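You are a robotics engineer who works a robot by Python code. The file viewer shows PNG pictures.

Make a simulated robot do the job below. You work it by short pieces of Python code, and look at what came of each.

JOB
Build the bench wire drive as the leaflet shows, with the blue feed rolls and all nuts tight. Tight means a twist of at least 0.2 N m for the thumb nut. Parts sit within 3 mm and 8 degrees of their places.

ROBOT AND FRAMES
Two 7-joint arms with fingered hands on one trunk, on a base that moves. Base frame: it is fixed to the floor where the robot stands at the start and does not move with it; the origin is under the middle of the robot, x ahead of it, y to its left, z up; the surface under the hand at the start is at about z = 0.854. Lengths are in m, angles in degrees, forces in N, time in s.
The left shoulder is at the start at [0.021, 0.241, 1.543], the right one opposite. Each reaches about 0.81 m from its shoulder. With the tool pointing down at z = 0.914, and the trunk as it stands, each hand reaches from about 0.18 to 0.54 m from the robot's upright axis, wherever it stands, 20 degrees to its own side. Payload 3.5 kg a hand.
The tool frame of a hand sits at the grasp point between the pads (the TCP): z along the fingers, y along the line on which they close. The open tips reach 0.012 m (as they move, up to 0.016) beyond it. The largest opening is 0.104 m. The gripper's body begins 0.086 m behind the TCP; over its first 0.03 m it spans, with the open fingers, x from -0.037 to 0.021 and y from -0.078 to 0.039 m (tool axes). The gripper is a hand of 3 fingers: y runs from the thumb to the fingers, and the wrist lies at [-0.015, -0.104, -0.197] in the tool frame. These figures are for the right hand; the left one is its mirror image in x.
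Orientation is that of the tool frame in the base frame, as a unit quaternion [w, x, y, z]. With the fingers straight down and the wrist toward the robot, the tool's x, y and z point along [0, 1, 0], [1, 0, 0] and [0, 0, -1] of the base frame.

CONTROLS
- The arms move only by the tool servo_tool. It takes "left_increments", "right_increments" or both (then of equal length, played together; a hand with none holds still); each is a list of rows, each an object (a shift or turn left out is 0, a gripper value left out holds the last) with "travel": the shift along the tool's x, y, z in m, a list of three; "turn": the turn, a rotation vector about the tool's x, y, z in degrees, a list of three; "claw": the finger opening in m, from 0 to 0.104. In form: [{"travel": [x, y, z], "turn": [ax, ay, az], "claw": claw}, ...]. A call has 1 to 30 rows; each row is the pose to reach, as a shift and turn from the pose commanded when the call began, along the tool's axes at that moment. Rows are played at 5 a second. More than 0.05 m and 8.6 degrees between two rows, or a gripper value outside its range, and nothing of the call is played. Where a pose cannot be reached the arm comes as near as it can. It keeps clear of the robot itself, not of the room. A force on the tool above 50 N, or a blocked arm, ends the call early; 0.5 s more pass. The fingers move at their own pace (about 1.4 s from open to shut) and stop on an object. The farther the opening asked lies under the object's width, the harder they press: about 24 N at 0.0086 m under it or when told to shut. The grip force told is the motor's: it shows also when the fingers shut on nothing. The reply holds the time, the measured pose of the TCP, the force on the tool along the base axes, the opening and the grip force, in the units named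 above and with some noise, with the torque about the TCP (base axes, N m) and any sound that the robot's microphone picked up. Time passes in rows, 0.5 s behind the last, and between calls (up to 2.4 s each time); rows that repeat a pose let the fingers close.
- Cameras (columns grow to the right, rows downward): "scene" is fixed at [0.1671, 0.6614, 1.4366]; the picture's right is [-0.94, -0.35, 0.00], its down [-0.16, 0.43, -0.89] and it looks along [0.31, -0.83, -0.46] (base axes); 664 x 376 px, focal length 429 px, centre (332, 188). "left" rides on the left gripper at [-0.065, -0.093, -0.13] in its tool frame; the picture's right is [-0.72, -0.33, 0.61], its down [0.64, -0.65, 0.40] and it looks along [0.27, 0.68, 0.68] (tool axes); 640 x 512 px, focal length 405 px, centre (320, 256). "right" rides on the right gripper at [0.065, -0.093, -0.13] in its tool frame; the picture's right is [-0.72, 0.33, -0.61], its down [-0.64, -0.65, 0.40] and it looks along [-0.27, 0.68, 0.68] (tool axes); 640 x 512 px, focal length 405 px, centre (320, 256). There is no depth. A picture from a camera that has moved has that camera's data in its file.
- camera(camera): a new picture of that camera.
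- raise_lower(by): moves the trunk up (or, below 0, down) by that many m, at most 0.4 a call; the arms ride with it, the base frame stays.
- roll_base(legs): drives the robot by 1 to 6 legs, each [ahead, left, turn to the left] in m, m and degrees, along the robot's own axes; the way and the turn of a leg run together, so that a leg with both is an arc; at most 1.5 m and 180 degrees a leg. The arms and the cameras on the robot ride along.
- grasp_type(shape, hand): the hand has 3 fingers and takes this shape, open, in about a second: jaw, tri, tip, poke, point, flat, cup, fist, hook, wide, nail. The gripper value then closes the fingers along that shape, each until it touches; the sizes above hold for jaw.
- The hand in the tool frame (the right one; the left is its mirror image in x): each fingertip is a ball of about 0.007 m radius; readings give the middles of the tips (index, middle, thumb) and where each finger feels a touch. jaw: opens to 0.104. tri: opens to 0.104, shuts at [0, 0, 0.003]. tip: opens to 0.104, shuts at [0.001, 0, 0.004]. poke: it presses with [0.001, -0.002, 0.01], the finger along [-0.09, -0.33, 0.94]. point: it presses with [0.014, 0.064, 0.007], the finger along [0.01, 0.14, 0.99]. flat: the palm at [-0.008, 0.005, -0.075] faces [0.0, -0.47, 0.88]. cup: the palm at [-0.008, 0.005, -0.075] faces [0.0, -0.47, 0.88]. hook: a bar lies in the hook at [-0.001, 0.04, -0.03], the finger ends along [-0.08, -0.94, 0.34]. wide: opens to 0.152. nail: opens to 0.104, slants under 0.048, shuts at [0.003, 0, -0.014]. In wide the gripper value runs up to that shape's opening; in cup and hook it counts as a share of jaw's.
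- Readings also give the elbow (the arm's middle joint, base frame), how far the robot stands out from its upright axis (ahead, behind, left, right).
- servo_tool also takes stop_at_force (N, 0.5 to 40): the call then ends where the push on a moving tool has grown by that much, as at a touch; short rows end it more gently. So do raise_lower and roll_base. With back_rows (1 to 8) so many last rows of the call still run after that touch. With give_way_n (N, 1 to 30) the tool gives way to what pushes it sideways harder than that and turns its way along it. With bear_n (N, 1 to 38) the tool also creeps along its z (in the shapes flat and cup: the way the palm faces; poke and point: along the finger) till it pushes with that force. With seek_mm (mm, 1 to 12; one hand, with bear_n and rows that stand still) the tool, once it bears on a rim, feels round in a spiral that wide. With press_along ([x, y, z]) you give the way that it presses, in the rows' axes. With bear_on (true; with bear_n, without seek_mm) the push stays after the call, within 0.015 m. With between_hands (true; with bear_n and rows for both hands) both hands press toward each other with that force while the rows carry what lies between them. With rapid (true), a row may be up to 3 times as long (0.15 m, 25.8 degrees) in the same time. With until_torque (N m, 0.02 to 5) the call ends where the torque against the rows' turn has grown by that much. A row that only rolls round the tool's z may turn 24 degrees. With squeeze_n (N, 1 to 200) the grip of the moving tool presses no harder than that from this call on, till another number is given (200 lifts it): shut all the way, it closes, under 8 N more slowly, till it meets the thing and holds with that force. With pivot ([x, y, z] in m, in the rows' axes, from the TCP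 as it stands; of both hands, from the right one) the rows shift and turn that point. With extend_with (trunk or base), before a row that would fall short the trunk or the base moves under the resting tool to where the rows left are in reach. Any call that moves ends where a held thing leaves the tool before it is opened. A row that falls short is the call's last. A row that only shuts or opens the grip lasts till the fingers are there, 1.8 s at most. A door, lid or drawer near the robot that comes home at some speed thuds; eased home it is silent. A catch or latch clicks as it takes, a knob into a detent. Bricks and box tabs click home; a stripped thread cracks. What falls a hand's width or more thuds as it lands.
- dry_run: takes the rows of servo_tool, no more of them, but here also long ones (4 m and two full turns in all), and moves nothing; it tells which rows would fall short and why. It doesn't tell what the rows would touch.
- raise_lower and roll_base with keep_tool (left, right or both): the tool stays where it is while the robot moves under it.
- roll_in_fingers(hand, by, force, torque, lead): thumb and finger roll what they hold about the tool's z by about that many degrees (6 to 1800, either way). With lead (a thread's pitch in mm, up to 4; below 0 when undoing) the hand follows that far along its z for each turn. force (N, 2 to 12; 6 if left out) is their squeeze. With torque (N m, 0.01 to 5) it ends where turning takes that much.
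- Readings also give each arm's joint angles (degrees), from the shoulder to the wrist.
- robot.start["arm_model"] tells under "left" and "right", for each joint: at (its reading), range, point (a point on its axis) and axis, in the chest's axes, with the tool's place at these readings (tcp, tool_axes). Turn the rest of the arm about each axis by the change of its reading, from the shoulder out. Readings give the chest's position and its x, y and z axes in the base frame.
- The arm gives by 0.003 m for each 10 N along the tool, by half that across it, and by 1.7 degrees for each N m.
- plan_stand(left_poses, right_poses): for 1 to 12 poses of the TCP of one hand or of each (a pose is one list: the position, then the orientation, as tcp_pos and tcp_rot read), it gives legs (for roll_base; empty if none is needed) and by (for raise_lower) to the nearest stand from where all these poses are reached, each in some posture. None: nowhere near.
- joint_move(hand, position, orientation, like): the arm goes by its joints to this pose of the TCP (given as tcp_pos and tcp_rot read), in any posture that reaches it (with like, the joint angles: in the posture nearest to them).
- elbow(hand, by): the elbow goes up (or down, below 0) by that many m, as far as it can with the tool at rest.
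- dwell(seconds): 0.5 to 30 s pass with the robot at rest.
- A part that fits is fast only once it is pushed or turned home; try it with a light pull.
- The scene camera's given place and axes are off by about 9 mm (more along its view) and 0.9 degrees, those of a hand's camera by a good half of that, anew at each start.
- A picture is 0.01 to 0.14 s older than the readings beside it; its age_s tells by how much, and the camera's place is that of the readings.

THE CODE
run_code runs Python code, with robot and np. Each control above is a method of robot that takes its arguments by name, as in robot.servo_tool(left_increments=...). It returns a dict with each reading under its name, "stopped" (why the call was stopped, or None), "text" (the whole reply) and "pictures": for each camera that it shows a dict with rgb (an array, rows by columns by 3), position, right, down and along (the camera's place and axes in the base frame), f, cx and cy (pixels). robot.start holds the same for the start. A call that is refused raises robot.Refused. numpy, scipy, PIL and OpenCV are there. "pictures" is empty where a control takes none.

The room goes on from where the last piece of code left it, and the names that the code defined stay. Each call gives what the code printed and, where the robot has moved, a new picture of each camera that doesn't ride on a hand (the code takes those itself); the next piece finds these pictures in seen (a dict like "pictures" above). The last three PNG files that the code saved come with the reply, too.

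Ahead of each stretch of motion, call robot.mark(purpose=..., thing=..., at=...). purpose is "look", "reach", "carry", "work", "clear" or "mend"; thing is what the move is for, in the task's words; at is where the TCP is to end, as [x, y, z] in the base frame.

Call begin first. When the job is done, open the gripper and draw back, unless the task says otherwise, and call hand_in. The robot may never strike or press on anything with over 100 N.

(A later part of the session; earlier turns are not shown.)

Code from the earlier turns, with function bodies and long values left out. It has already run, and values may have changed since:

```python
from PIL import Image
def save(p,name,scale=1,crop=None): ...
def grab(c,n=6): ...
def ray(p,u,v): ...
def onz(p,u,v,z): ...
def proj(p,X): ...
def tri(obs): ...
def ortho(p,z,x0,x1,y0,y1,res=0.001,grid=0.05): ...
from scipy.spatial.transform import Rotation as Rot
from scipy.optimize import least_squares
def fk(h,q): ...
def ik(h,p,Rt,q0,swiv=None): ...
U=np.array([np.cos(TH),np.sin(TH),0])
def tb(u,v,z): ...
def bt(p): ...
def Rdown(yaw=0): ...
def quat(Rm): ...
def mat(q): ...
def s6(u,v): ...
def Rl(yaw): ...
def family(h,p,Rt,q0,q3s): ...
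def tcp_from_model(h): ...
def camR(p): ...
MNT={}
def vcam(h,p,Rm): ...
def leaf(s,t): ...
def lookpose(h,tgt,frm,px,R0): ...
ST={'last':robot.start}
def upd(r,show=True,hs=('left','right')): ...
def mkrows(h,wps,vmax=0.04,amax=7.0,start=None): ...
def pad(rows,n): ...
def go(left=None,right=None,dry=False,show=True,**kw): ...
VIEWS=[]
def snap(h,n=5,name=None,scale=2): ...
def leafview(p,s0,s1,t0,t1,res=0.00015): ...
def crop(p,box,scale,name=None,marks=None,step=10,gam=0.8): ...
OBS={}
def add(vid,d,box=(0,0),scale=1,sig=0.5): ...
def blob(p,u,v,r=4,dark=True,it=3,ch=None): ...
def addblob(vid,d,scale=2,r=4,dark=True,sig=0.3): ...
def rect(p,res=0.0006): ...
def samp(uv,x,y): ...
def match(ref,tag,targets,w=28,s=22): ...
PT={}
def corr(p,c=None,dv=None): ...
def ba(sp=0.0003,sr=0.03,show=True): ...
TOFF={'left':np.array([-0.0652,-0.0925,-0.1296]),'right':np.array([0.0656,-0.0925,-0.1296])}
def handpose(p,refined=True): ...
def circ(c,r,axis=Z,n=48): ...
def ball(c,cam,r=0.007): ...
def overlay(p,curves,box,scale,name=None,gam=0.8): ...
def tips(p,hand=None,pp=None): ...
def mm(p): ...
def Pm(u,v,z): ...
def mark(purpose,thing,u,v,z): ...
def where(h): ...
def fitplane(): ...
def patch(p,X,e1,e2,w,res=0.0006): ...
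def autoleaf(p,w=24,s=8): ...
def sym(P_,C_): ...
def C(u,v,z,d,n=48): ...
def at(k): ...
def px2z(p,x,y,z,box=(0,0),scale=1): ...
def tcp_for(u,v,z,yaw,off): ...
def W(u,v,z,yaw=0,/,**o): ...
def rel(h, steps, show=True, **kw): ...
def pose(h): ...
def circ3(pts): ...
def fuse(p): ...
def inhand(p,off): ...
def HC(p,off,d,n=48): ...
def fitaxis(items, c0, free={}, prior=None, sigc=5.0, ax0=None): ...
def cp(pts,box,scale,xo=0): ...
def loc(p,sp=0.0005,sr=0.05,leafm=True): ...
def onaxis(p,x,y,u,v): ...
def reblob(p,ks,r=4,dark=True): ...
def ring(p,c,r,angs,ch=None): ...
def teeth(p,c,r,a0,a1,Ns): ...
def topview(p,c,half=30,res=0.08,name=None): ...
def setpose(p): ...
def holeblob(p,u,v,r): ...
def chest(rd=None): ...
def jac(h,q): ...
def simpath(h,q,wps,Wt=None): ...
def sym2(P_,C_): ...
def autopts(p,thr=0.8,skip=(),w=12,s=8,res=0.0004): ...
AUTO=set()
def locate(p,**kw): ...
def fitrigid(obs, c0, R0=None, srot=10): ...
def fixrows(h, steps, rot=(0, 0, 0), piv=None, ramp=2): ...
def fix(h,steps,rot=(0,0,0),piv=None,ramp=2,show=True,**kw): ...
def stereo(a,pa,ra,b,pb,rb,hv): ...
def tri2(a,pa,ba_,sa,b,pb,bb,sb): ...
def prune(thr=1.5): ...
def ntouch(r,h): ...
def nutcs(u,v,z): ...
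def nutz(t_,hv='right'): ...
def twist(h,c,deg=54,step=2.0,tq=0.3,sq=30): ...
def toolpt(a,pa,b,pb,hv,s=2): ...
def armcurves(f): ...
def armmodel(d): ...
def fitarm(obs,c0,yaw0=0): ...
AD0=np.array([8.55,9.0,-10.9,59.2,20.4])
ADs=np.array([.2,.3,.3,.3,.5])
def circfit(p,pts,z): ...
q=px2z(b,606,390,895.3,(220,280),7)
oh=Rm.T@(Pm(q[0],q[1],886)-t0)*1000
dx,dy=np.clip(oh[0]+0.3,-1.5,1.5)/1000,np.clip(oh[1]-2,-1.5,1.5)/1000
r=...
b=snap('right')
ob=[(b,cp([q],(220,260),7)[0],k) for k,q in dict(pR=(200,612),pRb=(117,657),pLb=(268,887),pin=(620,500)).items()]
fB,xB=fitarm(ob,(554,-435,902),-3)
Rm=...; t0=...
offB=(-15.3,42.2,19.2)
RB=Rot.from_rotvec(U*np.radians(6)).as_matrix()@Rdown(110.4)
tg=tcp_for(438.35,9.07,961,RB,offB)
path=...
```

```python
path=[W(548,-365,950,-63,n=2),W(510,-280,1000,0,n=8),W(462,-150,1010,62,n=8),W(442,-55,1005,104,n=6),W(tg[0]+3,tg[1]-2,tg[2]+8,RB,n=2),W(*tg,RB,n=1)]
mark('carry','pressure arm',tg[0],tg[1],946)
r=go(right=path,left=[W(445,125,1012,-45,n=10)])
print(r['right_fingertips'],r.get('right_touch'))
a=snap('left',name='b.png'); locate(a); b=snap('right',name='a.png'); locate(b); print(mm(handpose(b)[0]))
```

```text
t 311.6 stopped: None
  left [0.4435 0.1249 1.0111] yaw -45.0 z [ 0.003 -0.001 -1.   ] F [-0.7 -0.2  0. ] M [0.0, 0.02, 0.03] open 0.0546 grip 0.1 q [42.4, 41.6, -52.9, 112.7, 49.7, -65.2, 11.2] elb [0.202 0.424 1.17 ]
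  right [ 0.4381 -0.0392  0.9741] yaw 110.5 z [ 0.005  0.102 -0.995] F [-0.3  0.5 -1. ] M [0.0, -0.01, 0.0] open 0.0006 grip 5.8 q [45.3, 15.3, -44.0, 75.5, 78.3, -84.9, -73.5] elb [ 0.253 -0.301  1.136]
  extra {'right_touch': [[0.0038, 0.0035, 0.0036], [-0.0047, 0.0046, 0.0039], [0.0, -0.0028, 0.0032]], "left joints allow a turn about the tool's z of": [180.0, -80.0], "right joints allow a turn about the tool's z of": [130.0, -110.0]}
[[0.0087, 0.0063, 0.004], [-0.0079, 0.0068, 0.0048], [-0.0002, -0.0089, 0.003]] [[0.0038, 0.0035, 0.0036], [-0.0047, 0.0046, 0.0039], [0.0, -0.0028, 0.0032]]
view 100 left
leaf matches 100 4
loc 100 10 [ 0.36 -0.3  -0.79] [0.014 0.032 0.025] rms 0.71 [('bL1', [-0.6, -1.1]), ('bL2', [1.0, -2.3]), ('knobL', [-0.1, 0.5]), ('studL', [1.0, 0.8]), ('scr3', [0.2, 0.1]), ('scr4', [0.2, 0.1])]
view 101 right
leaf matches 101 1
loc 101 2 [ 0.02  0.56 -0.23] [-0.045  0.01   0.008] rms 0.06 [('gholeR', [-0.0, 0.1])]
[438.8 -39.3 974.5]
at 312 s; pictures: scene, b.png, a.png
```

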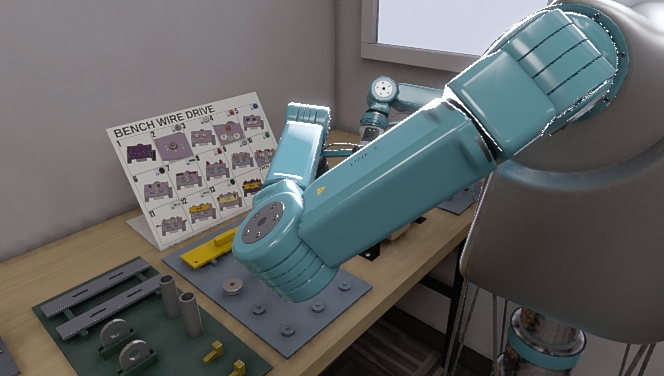

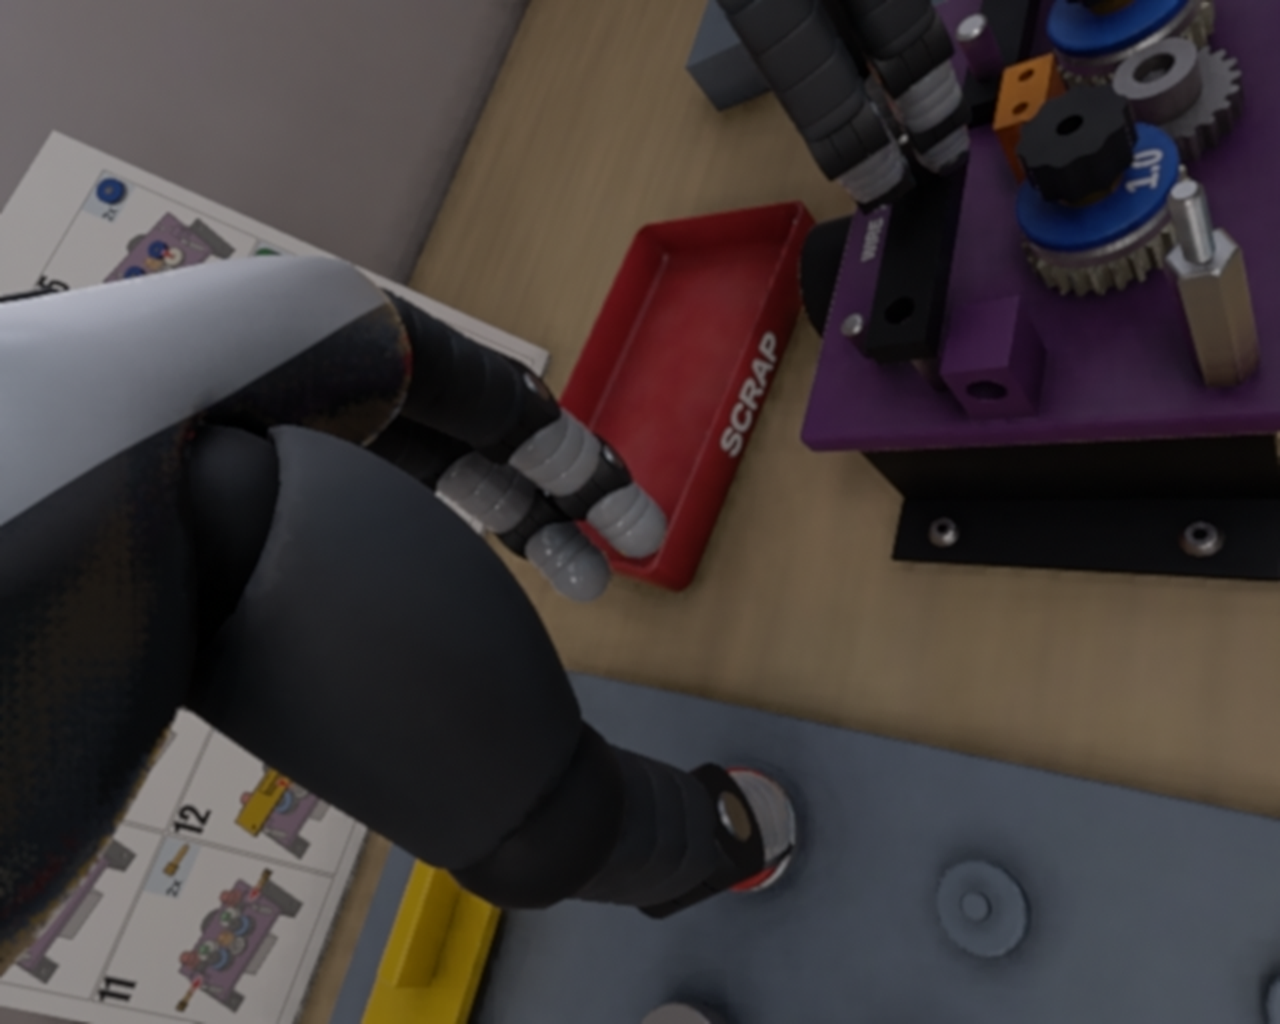

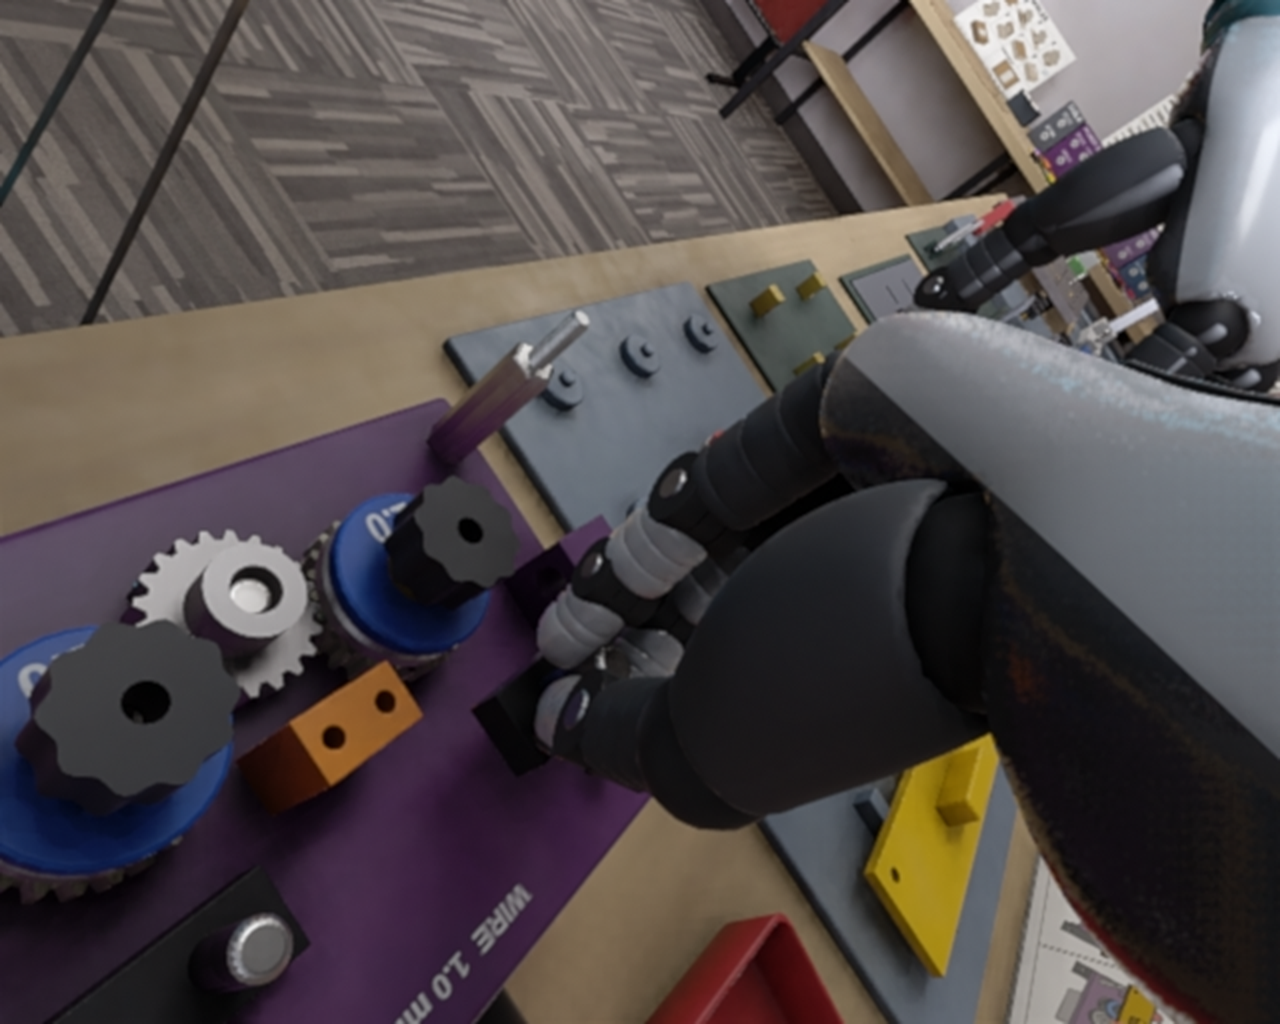

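```python
v97,v89=VIEWS[97],VIEWS[89]
feats={'nL':((967,365),(378,371),5,(1070,125),(470,531)),'nR':((992,171),(397,689),6,None,(146,702)),'oh1':((934,291),(447,581),4,(1026,75),(333,738)),'oh2':((930,322),(443,529),4,(1020,108),(385,702))}
for k,(p97,p89,rr,p100,p101) in feats.items():
    h97=blob(v97,p97[0]/2,p97[1]/2,rr+1); h89=blob(v89,p89[0]/2,p89[1]/2,rr+4)
    X,e=tri([(corr(v97),*h97),(corr(v89),*h89)]); PT[k]=X; print(k,mm(X),e)
    add(97,{k:h97}); add(89,{k:h89})
    if p100: add(100,{k:blob(a,p100[0]/2,p100[1]/2,rr+2)})
    add(101,{k:blob(b,p101[0]/2,p101[1]/2,rr+5 if k!='nR' else 17)})
add(101,{'studL':(581/2,319/2)})
for k in ('bL1','bL2'): OBS.pop((100,k),None)
loc(a); loc(b); print(mm(handpose(b)[0]))
crop(a,(410,60,530,220),7,'b.png',gam=0.45)
crop(b,(225,290,335,400),9,'a.png',gam=0.45)
```

```text
nL [396.8 -36.3 964.7] [array([-0.2, -0. ]), array([-0.3, -0. ])]
nR [ 395.8 -108.2  964.8] [array([-0.2, -0. ]), array([-0.3,  0. ])]
oh1 [416.9 -79.3 948.8] [array([-0.2, -0. ]), array([-0.3,  0. ])]
oh2 [417.  -66.3 948.8] [array([-0.2, -0. ]), array([-0.2,  0. ])]
leaf matches 100 4
loc 100 11 [ 0.39 -0.16 -0.66] [0.022 0.024 0.015] rms 0.35 [('knobL', [-0.0, 0.3]), ('studL', [1.3, 0.4]), ('scr3', [0.4, -0.1]), ('scr4', [0.3, -0.0]), ('nL', [-0.4, -0.0]), ('oh1', [-0.3, -0.0]), ('oh2', [-0.4, -0.1])]
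leaf matches 101 1
loc 101 7 [-0.28  0.31 -0.53] [-0.057  0.019 -0.007] rms 0.12 [('gholeR', [0.1, 0.1]), ('nL', [-0.0, -0.0]), ('nR', [-0.1, 0.1]), ('oh1', [0.1, -0.1]), ('oh2', [0.1, -0.1]), ('studL', [-0.3, 0.1])]
[438.5 -39.6 974.6]
at 312 s; pictures: b.png, a.png
```

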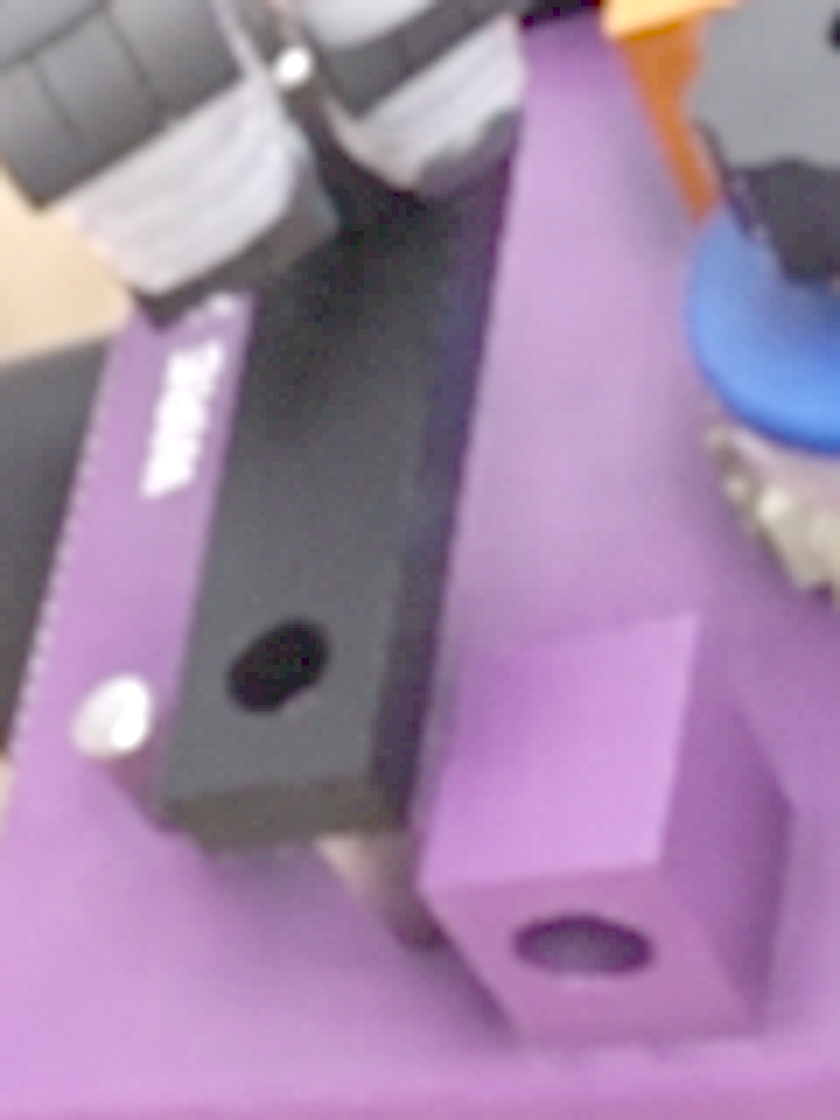

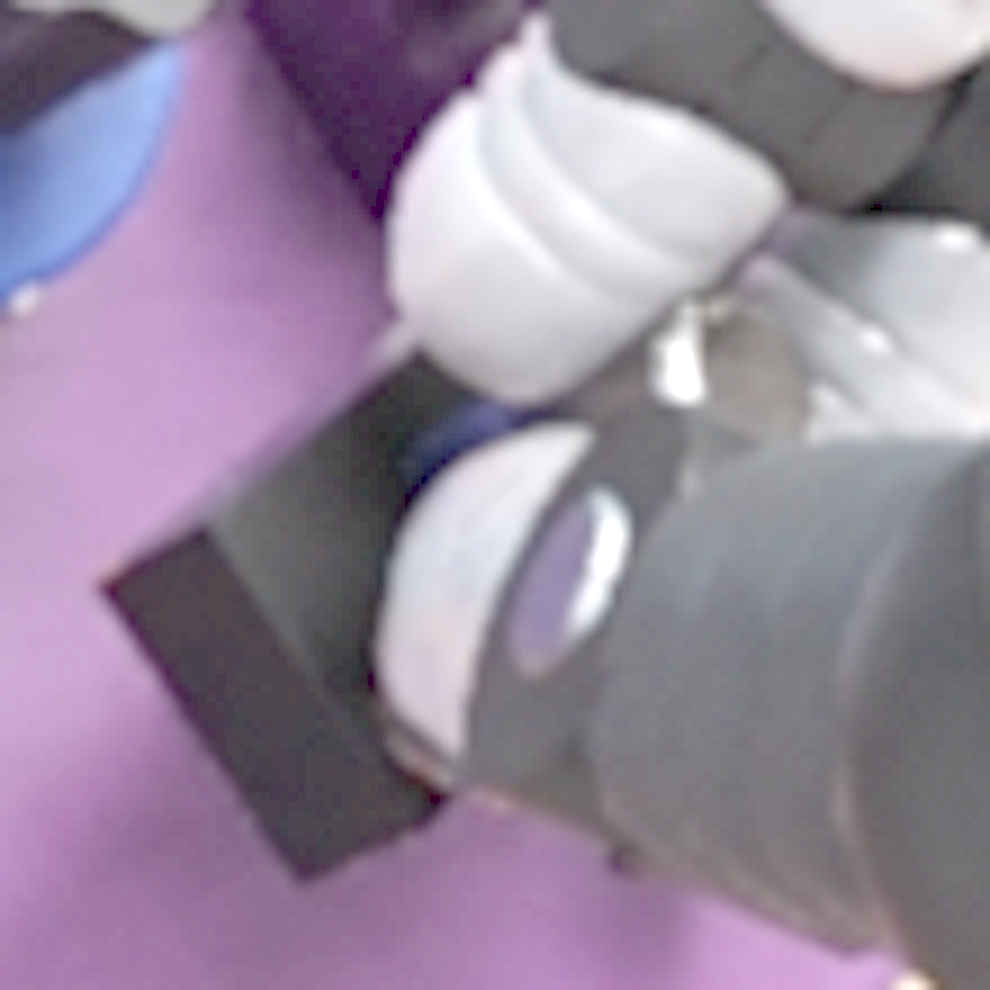

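```python
def fitarm(obs,c0,yaw0=0,edges=()):
    R0=Rot.from_euler('z',yaw0,degrees=True).as_matrix()
    def X(x,q): return np.array(c0)+x[:3]+Rot.from_rotvec(np.radians(x[3:6])).as_matrix()@R0@np.array(q,float)
    def f(x):
        m=armmodel(x[6:]); ed=[]
        for p,px,k1,k2 in edges:
            A_,B_=proj(corr(p),Pm(*X(x,m[k1]))),proj(corr(p),Pm(*X(x,m[k2]))); t=(B_-A_)/np.linalg.norm(B_-A_); ed.append(((px[0]-A_[0])*t[1]-(px[1]-A_[1])*t[0])/0.4)
        return np.r_[np.concatenate([(proj(corr(p),Pm(*X(x,m[k])))-px)/0.4 for p,px,k in obs]),ed,x[:3]/10,x[3:6]/10,(x[6:]-AD0)/ADs]
    s=least_squares(f,np.r_[np.zeros(6),AD0],loss='soft_l1'); sd=np.sqrt(np.diag(np.linalg.inv(s.jac.T@s.jac))); m=armmodel(s.x[6:])
    print('hole',X(s.x,m['hole']).round(2),'holeb',X(s.x,m['holeb']).round(2),'pin',X(s.x,(0,46.2,0)).round(2),'rot',s.x[3:6].round(2),'dims',s.x[6:].round(2),'sd',sd[:6].round(2),'res',(s.fun[:-11]*0.4).round(1))
    return (lambda q:X(s.x,q)),s.x
ob=[(b,cp([q],(225,290),9)[0],k) for k,q in dict(pR=(203,530),pRb=(100,587),pLb=(305,885),pin=(735,375)).items()]
ob+=[(a,cp([q],(410,60),7)[0],k) for k,q in dict(hL=(163,800),hLb=(210,852),hR=(372,772),hRb=(410,828),hole=(278,665)).items()]
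ed=[(a,cp([(252,295)],(410,60),7)[0],'hL','pL'),(a,cp([(522,115)],(410,60),7)[0],'hRb','pRb'),(b,cp([(412,355)],(225,290),9)[0],'pR','hR')]
fB,xB=fitarm(ob,(438.3,9,961),180,ed)
pv=at('pivL'); cs=armcurves(fB)+[(C(pv[0],pv[1],z,8,24),3) for z in (922.3,pv[2])]
overlay(a,cs,(410,60,530,220),7,'b.png',gam=0.45)
# bore of the left boss: centre on its outer face
q=cp([(583,947)],(410,60),7)[0]; c=corr(a); d_=bt(ray(c,*q)); o_=mm(c['position']); 
for vv in (23,23.5,24): print(vv,(o_+d_*(vv-o_[1])/d_[1]).round(1))
print([(k,at(k).round(1)) for k in ('bL1','bL2','bL3','bL4','bR1','bR2','bR3','bR4')])
```

```text
hole [437.35   7.39 957.29] holeb [437.64   6.97 948.38] pin [437.63 -38.76 959.43] rot [-2.65 -1.82  0.39] dims [  8.54   8.93 -10.96  59.2   20.29] sd [0.26 0.35 0.46 0.74 0.44 0.32] res [ 0.2 -0.3 -0.3  0.6  0.1 -0.1  0.1  0.2  0.  -0.1 -0.5  0.1 -0.2 -0.1 -0.  -0.   0.9  0.2  0.4 -0.3 -0.5]
23 [418.7  23.  935.5]
23.5 [418.4  23.5 936.3]
24 [418.1  24.  937.1]
[('bL1', array([409.6,  23.7, 948.2])), ('bL2', array([426.9,  23.8, 948.2])), ('bL3', array([426.5,   2.5, 948.2])), ('bL4', array([409. ,   2.4, 948.3])), ('bR1', array([ 407.1, -147.6,  948.1])), ('bR2', array([ 424.1, -147.7,  948.4])), ('bR3', array([ 424.2, -169.3,  948.3])), ('bR4', array([ 406.9, -168.7,  947.9]))]
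at 312 s; pictures: b.png
```

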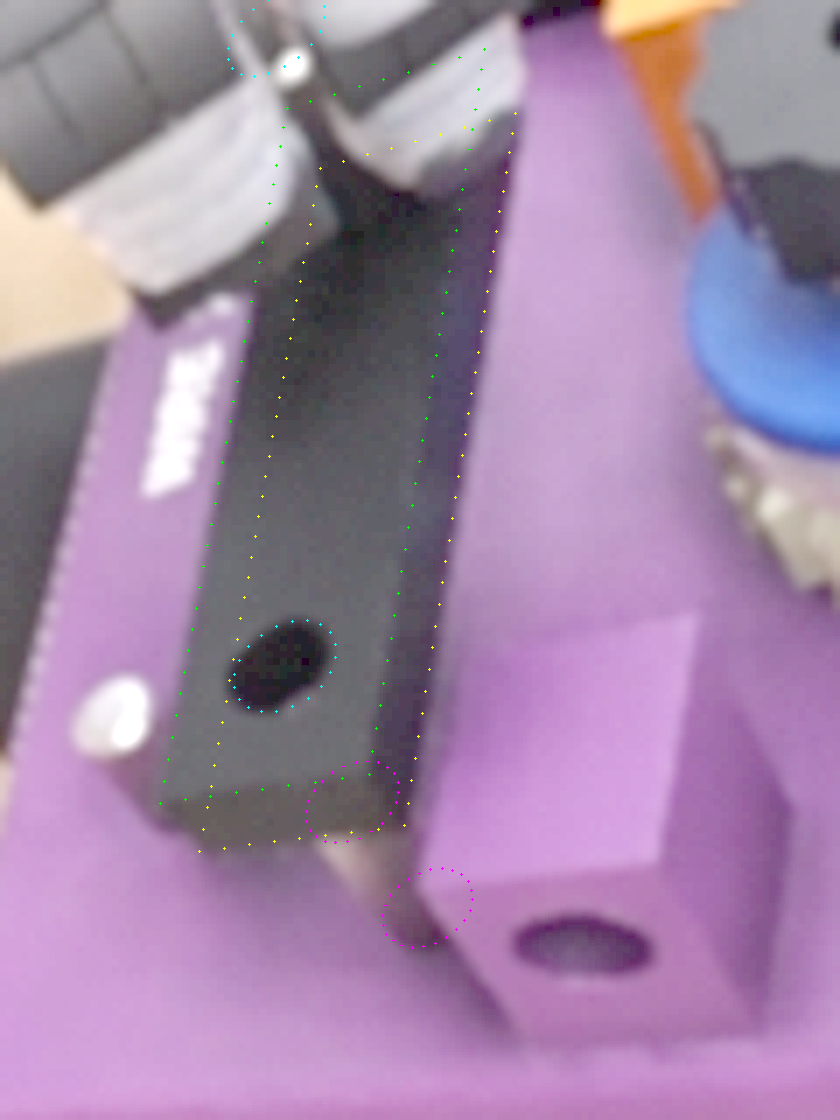

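```python
hb=fB((0,0,-8.93))
r=fix('right',[(0.5,1.2,-2),(0.7,2.1,-5.5)],rot=(2.65,1.8,-1.15),piv=hb)
a=snap('left'); locate(a); b=snap('right'); locate(b); print(mm(handpose(b)[0]))
crop(a,(410,60,530,220),7,'b.png',gam=0.45)
crop(b,(225,290,335,400),9,'a.png',gam=0.45)
```

```text
t 312.5 stopped: None
  right [ 0.4391 -0.0391  0.9663] yaw 109.6 z [-0.024  0.148 -0.989] F [-0.5 -0.1 -0.9] M [0.01, 0.0, -0.04] open 0.0006 grip 5.3 q [44.4, 14.8, -42.6, 72.0, 80.5, -84.1, -76.4] elb [ 0.248 -0.3    1.133]
  extra {'right_touch': [[0.0036, 0.0034, 0.0045], [-0.006, 0.0043, 0.0037], [0.0001, -0.0028, 0.0033]], "right joints allow a turn about the tool's z of": [130.0, -100.0]}
view 102 left
leaf matches 102 4
loc 102 13 [ 0.52 -0.37 -0.53] [0.005 0.005 0.021] rms 0.67 [('bL1', [-0.7, -0.9]), ('bL2', [1.4, -2.6]), ('knobL', [-0.0, 0.2]), ('studL', [1.1, 0.7]), ('scr3', [0.5, 0.3]), ('scr4', [0.3, -0.0]), ('nL', [0.1, 0.0]), ('oh1', [0.0, -0.1]), ('oh2', [-0.1, 0.2])]
view 103 right
leaf matches 103 0
loc 103 6 [ 0.05 -0.1  -0.16] [-0.023  0.023  0.004] rms 0.11 [('gholeR', [0.1, 0.1]), ('studL', [0.0, 0.3]), ('nL', [0.0, -0.0]), ('nR', [0.1, -0.1]), ('oh1', [-0.2, 0.1]), ('oh2', [0.0, 0.0])]
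[439.6 -38.7 966.5]
at 312 s; pictures: scene, b.png, a.png
```

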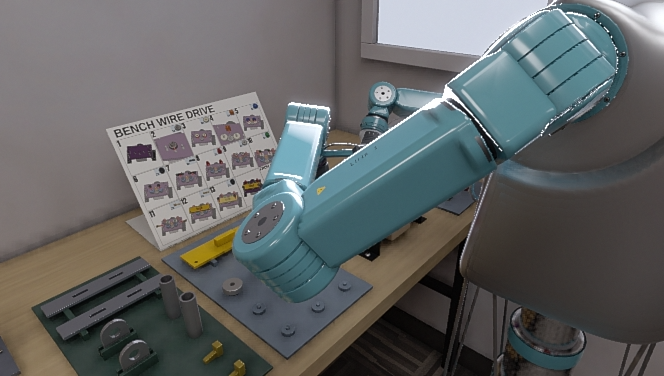

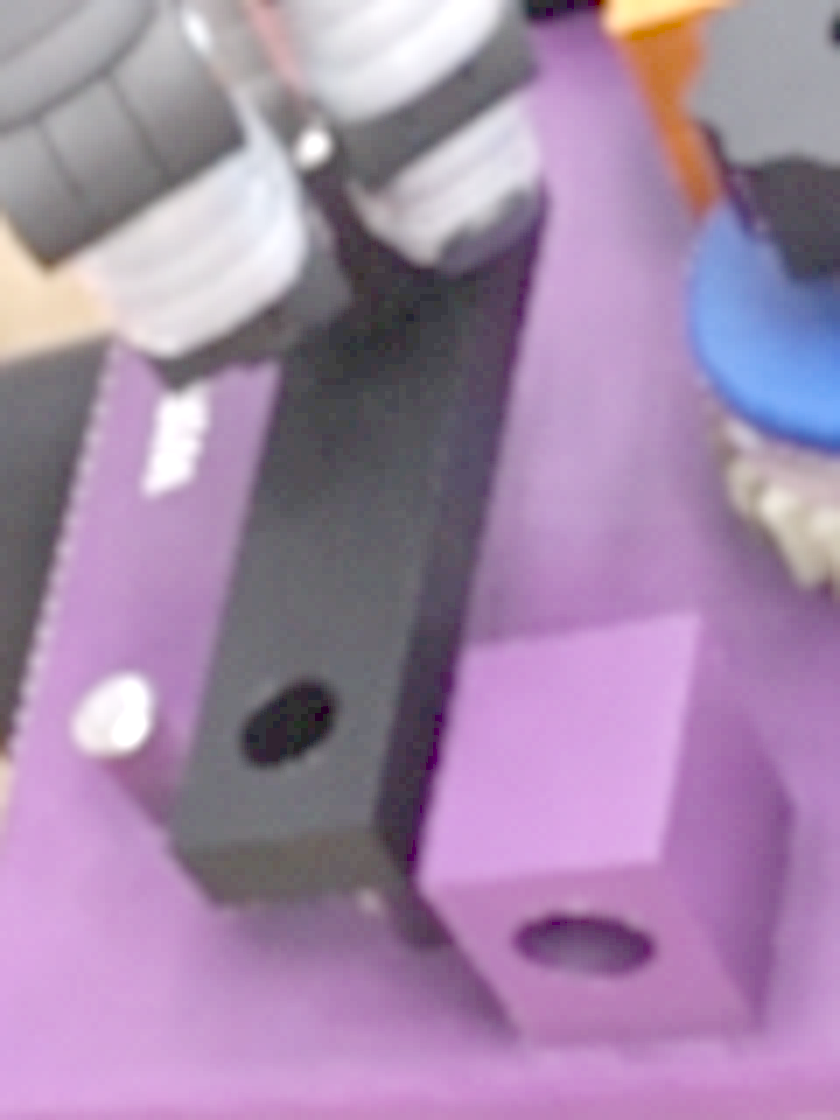

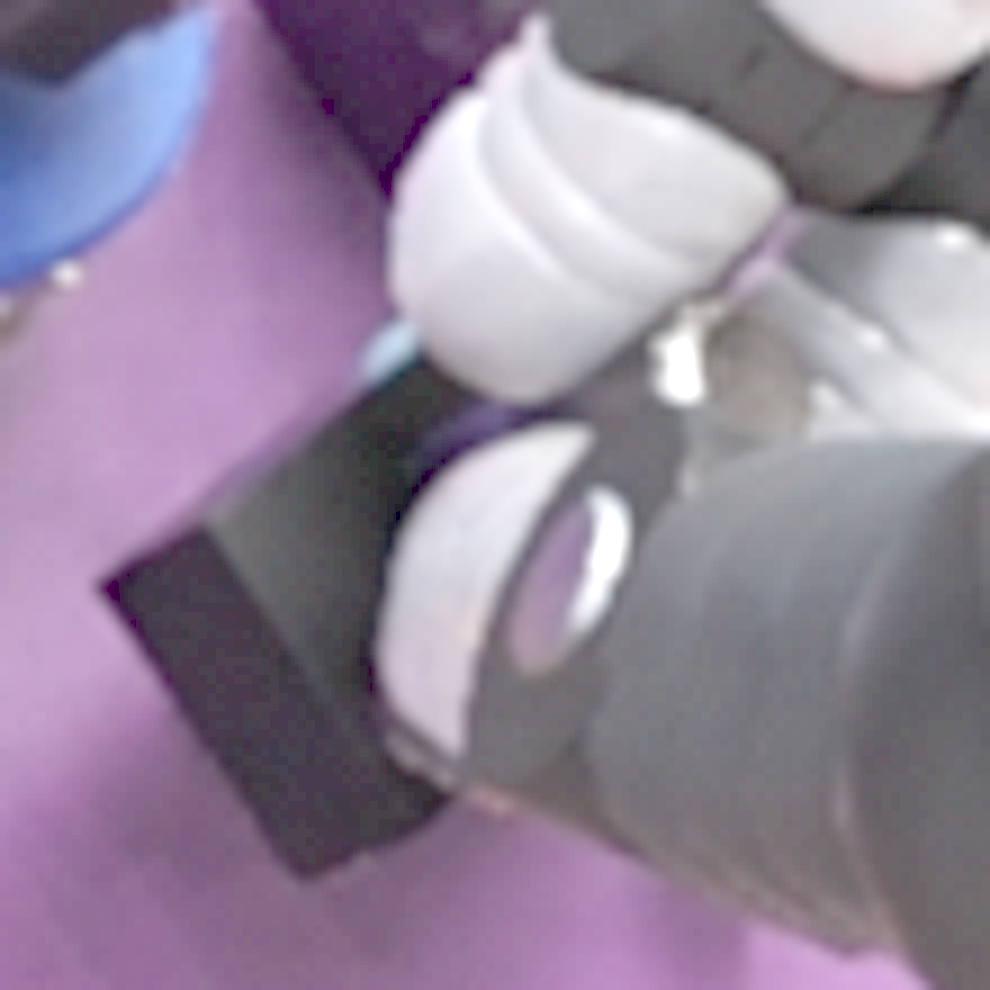

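```python
add(a['id'],{'bL1':(660,861),'bL2':(419,886),'bL4':(701,612)},(410,60),7); OBS.pop((a['id'],'studL'),None); loc(a)
ob=[(b,cp([q],(225,290),9)[0],k) for k,q in dict(pR=(203,528),pRb=(100,586),pLb=(305,884),pin=(735,375)).items()]
ob+=[(a,cp([q],(410,60),7)[0],k) for k,q in dict(hL=(168,848),hLb=(216,907),hR=(376,824),hole=(288,722)).items()]
ed=[(a,cp([(278,365)],(410,60),7)[0],'hL','pL'),(a,cp([(545,210)],(410,60),7)[0],'hRb','pRb'),(a,cp([(462,640)],(410,60),7)[0],'hRb','pRb'),(a,cp([(360,890)],(410,60),7)[0],'hRb','hLb'),(b,cp([(412,357)],(225,290),9)[0],'pR','hR')]
fB,xB=fitarm(ob,(438.3,9,952),180,ed)
cs=armcurves(fB)+[(C(pv[0],pv[1],z,8,24),3) for z in (922.3,pv[2])]
overlay(a,cs,(410,120,530,220),9,'b.png',gam=0.45)
```

```text
leaf matches 102 4
loc 102 13 [ 0.48 -0.35 -0.53] [0.004 0.012 0.019] rms 0.32 [('bL1', [-1.0, -0.9]), ('bL2', [0.5, -0.3]), ('knobL', [-0.0, 0.2]), ('scr3', [0.5, 0.3]), ('scr4', [0.3, -0.1]), ('nL', [0.1, 0.0]), ('oh1', [0.1, -0.1]), ('oh2', [-0.0, 0.2]), ('bL4', [-0.3, 0.1])]
hole [438.66   9.18 952.  ] holeb [438.69   9.27 942.98] pin [438.34 -37.02 951.52] rot [ 0.6  -0.18 -0.4 ] dims [  8.56   9.03 -10.94  59.23  20.26] sd [0.26 0.32 0.44 0.67 0.44 0.32] res [ 0.2 -0.2 -0.3  0.7  0.3  0.   0.1  0.1  0.2  0.2 -0.2 -0.1 -0.7 -0.1  0.7  0.1  0.3  0.1 -0.1  0.  -0.7]
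at 312 s; pictures: b.png
```

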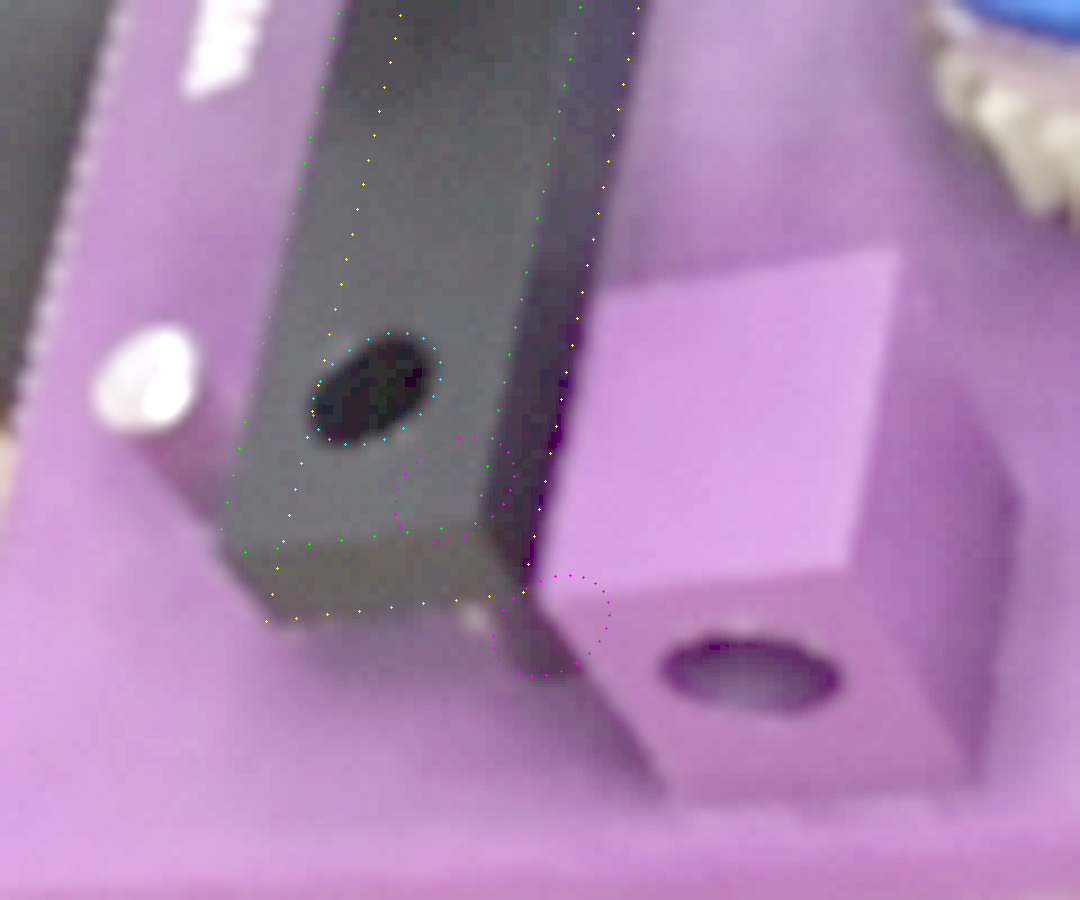

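```python
r=rel('right',[(-0.3,-0.2,-d) for d in (1.5,3,5,7,9)],stop_at_force=2.5)
a=snap('left'); locate(a); b=snap('right'); locate(b); print(mm(handpose(b)[0]))
Image.fromarray(np.hstack([crop(a,(410,80,530,220),6,gam=0.45),crop(b,(225,280,345,420),6,gam=0.45)])).save('a.png')
```

```text
t 314.2 stopped: stopped in row 5 (right hand): the force on the tool changed by as much as was asked; the commanded pose now lies on the row's line, as far along as the tool got
  right [ 0.4371 -0.0391  0.9591] yaw 109.6 z [-0.022  0.149 -0.989] F [ 0.1 -0.1 -0.6] M [-0.01, 0.02, -0.02] open 0.0002 grip 5.5 q [44.1, 14.6, -42.7, 71.3, 80.3, -83.7, -77.2] elb [ 0.246 -0.296  1.131]
  extra {'right_touch': [[0.0038, 0.0032, 0.0043], [-0.0047, 0.0034, 0.0055], [-0.0002, -0.0045, 0.0035]], "right joints allow a turn about the tool's z of": [130.0, -100.0], 'stopped in row 5 (right hand)': "the force on the tool changed by as much as was asked; the commanded pose now lies on the row's line, as far along as the tool got"}
view 104 left
leaf matches 104 4
loc 104 15 [ 0.53 -0.41 -0.53] [0.    0.004 0.021] rms 0.70 [('bL1', [-0.6, -0.9]), ('bL2', [1.4, -2.8]), ('bL3', [0.6, 1.0]), ('bL4', [-0.3, -0.1]), ('knobL', [0.2, 0.1]), ('studL', [1.0, 0.8]), ('scr3', [0.4, 0.4]), ('scr4', [0.3, -0.0]), ('nL', [0.1, 0.1]), ('oh1', [0.1, -0.1]), ('oh2', [-0.1, 0.2])]
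view 105 right
leaf matches 105 0
loc 105 6 [ 0.67  0.6  -0.59] [-0.067  0.021  0.002] rms 0.17 [('gholeR', [0.0, 0.1]), ('studL', [-0.2, 0.2]), ('nL', [-0.0, -0.1]), ('nR', [-0.1, -0.2]), ('oh1', [0.1, 0.3]), ('oh2', [0.0, 0.1])]
[439.2 -38.9 960.3]
at 314 s; pictures: scene, a.png
```

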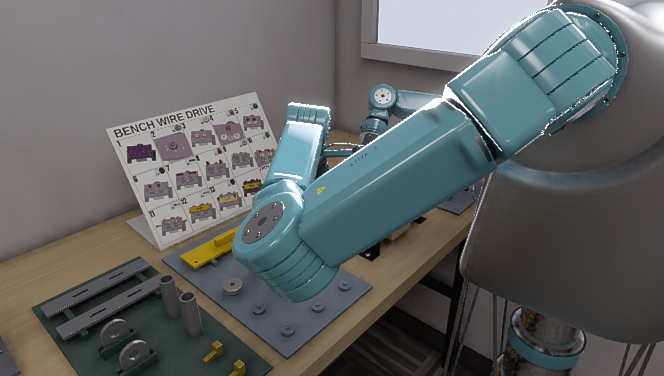

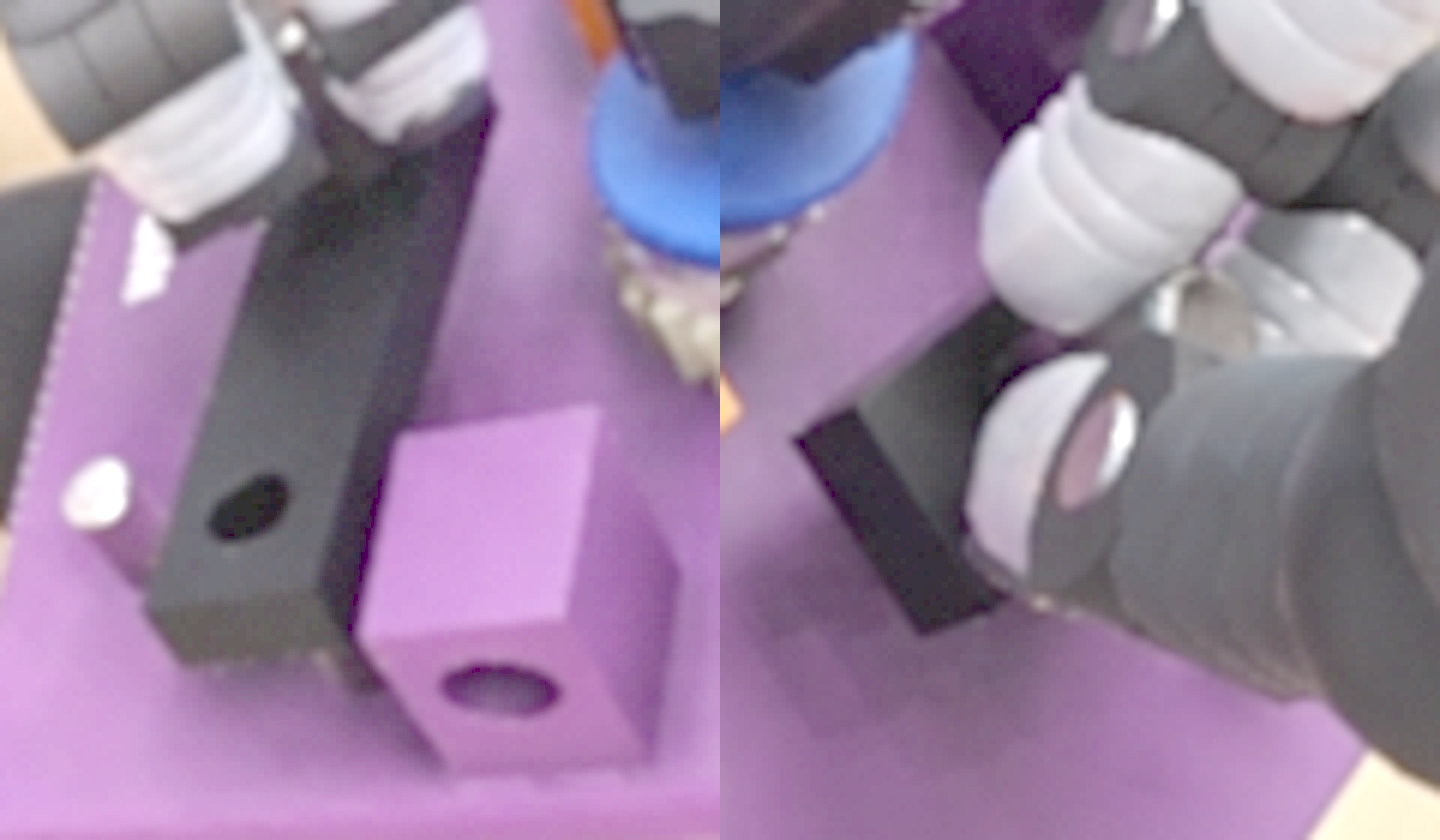

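```python
crop(a,(410,90,520,220),9,'b.png',gam=0.45)
crop(b,(225,290,335,400),9,'a.png',gam=0.45)
```

```text
at 314 s; pictures: b.png, a.png
```

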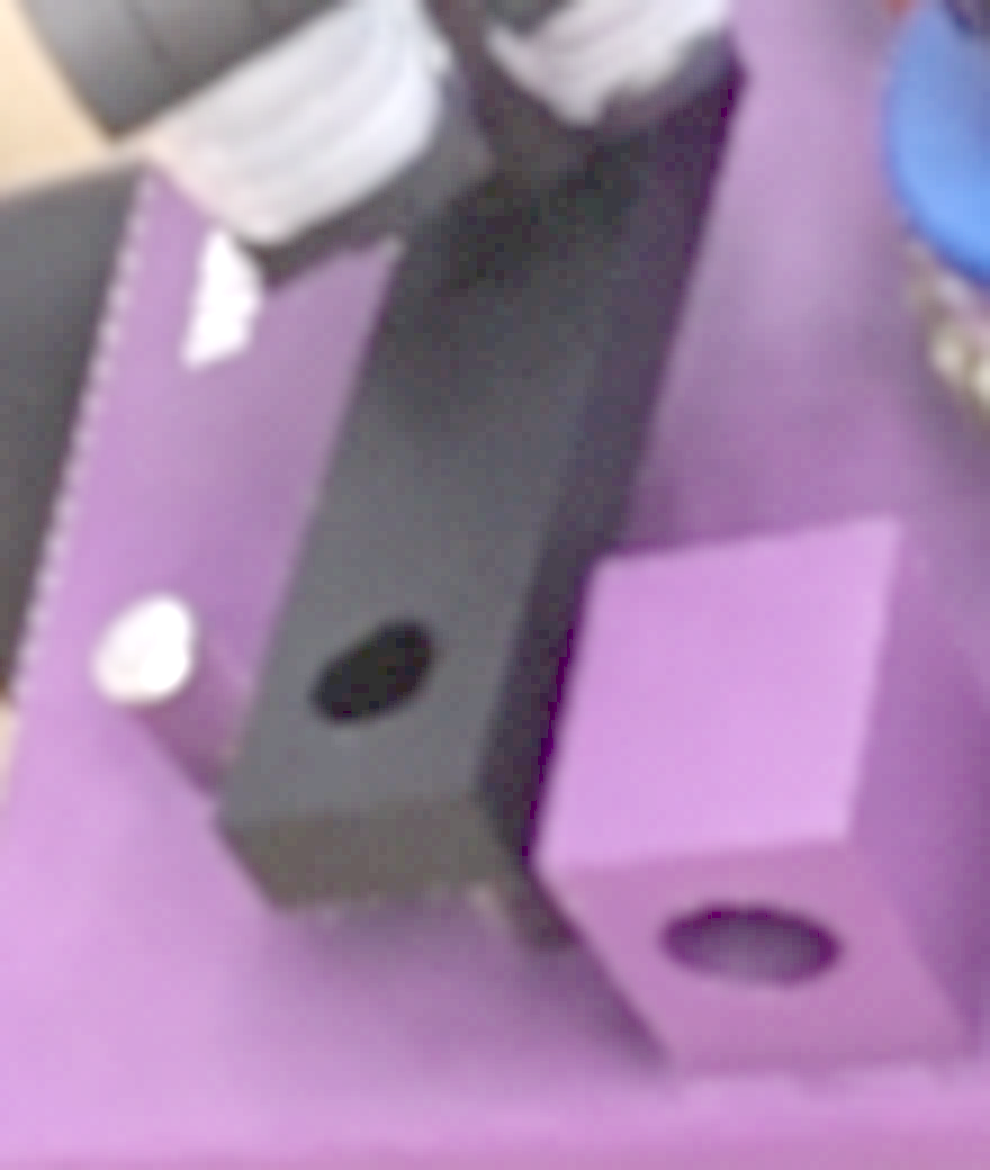

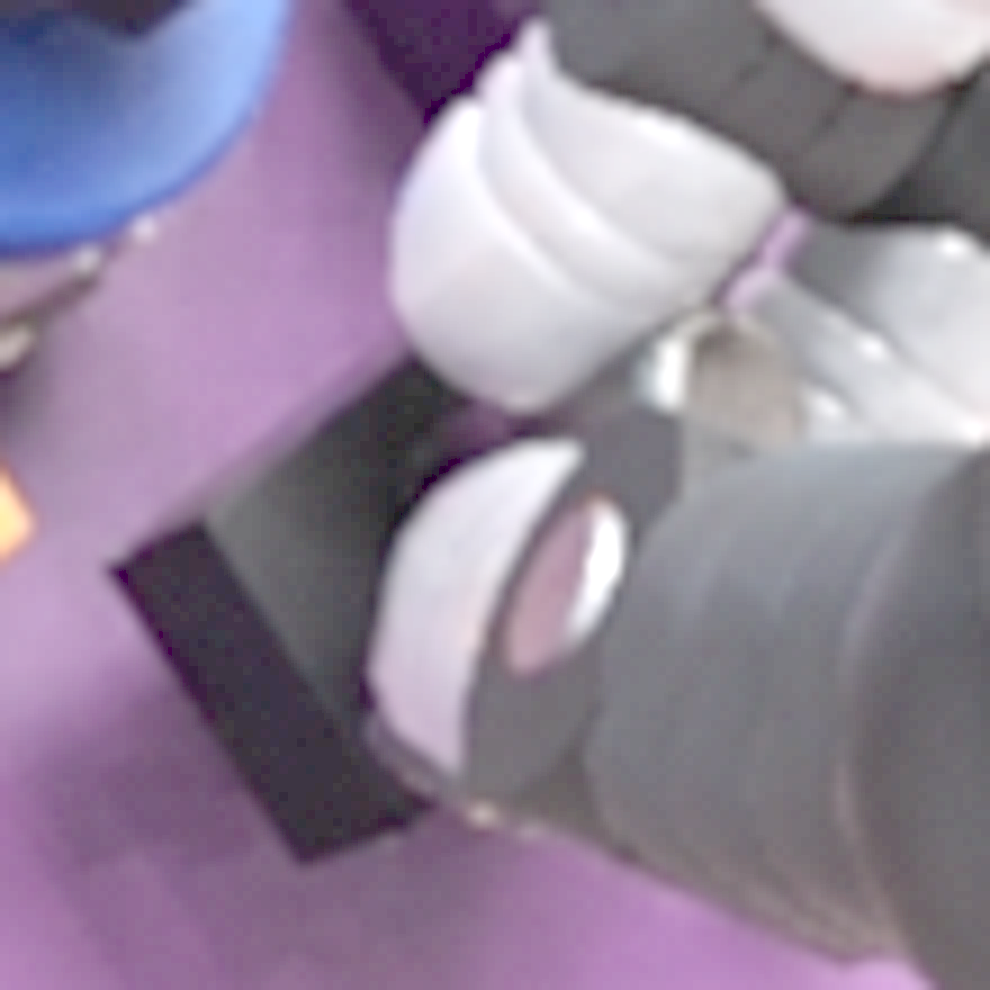

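```python
add(a['id'],{'bL1':(848,838),'bL2':(538,872),'bL4':(899,515),'bL3':(595,565)},(410,90),9); OBS.pop((a['id'],'studL'),None); loc(a)
ob=[(b,cp([q],(225,290),9)[0],k) for k,q in dict(pR=(200,520),pRb=(108,570),pLb=(305,866),pin=(728,385)).items()]
ob+=[(a,cp([q],(410,90),9)[0],k) for k,q in dict(hL=(215,825),hLb=(277,911),hR=(481,792),hole=(373,671),pRb=(747,72)).items()]
ed=[(a,cp([(402,243)],(410,90),9)[0],'hL','pL'),(a,cp([(615,548)],(410,90),9)[0],'hRb','pRb'),(a,cp([(470,885)],(410,90),9)[0],'hRb','hLb'),(b,cp([(410,357)],(225,290),9)[0],'pR','hR')]
fB,xB=fitarm(ob,(438.3,9,950),180,ed)
cs=armcurves(fB)+[(C(pv[0],pv[1],z,8,24),3) for z in (922.3,pv[2])]
overlay(a,cs,(410,90,520,220),9,'b.png',gam=0.45)
print([(i,np.round(OBS[(i,k)],1)) for i,k in OBS if k=='pivL' and (i,k) not in AUTO])
```

```text
leaf matches 104 4
loc 104 14 [ 0.56 -0.35 -0.54] [0.003 0.005 0.018] rms 0.41 [('bL1', [-1.1, -1.0]), ('bL2', [0.4, -0.6]), ('bL3', [0.8, 0.8]), ('bL4', [-0.3, 0.4]), ('knobL', [0.2, 0.1]), ('scr3', [0.4, 0.3]), ('scr4', [0.3, -0.1]), ('nL', [-0.0, -0.0]), ('oh1', [0.0, -0.1]), ('oh2', [-0.1, 0.1])]
hole [438.6    9.37 950.76] holeb [438.54  10.37 941.79] pin [437.75 -36.54 945.64] rot [ 6.37  0.45 -1.03] dims [  8.51   9.03 -10.89  59.28  20.55] sd [0.26 0.26 0.38 0.43 0.46 0.29] res [ 0.  -0.1 -0.3  0.3  0.2 -0.3  0.1  0.3  0.3 -0.1 -0.3 -0.3 -0.8  0.   1.1  0.2 -0.2 -0.  -0.4  0.1 -0.3 -0.7]
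[(8, array([164.6, 116.8,   0.4])), (6, array([102.2, 231. ,   0.4])), (0, array([354.3, 209.7,   0.7])), (9, array([422.8,  84.8,   0.5])), (4, array([ 95. , 371.5,   0.7])), (13, array([245.7, 447.7,   0.5])), (24, array([200.5, 484.5,   0.6])), (32, array([421.7, 272.3,   0.4])), (38, array([145.5, 222. ,   0.5]))]
at 314 s; pictures: b.png
```

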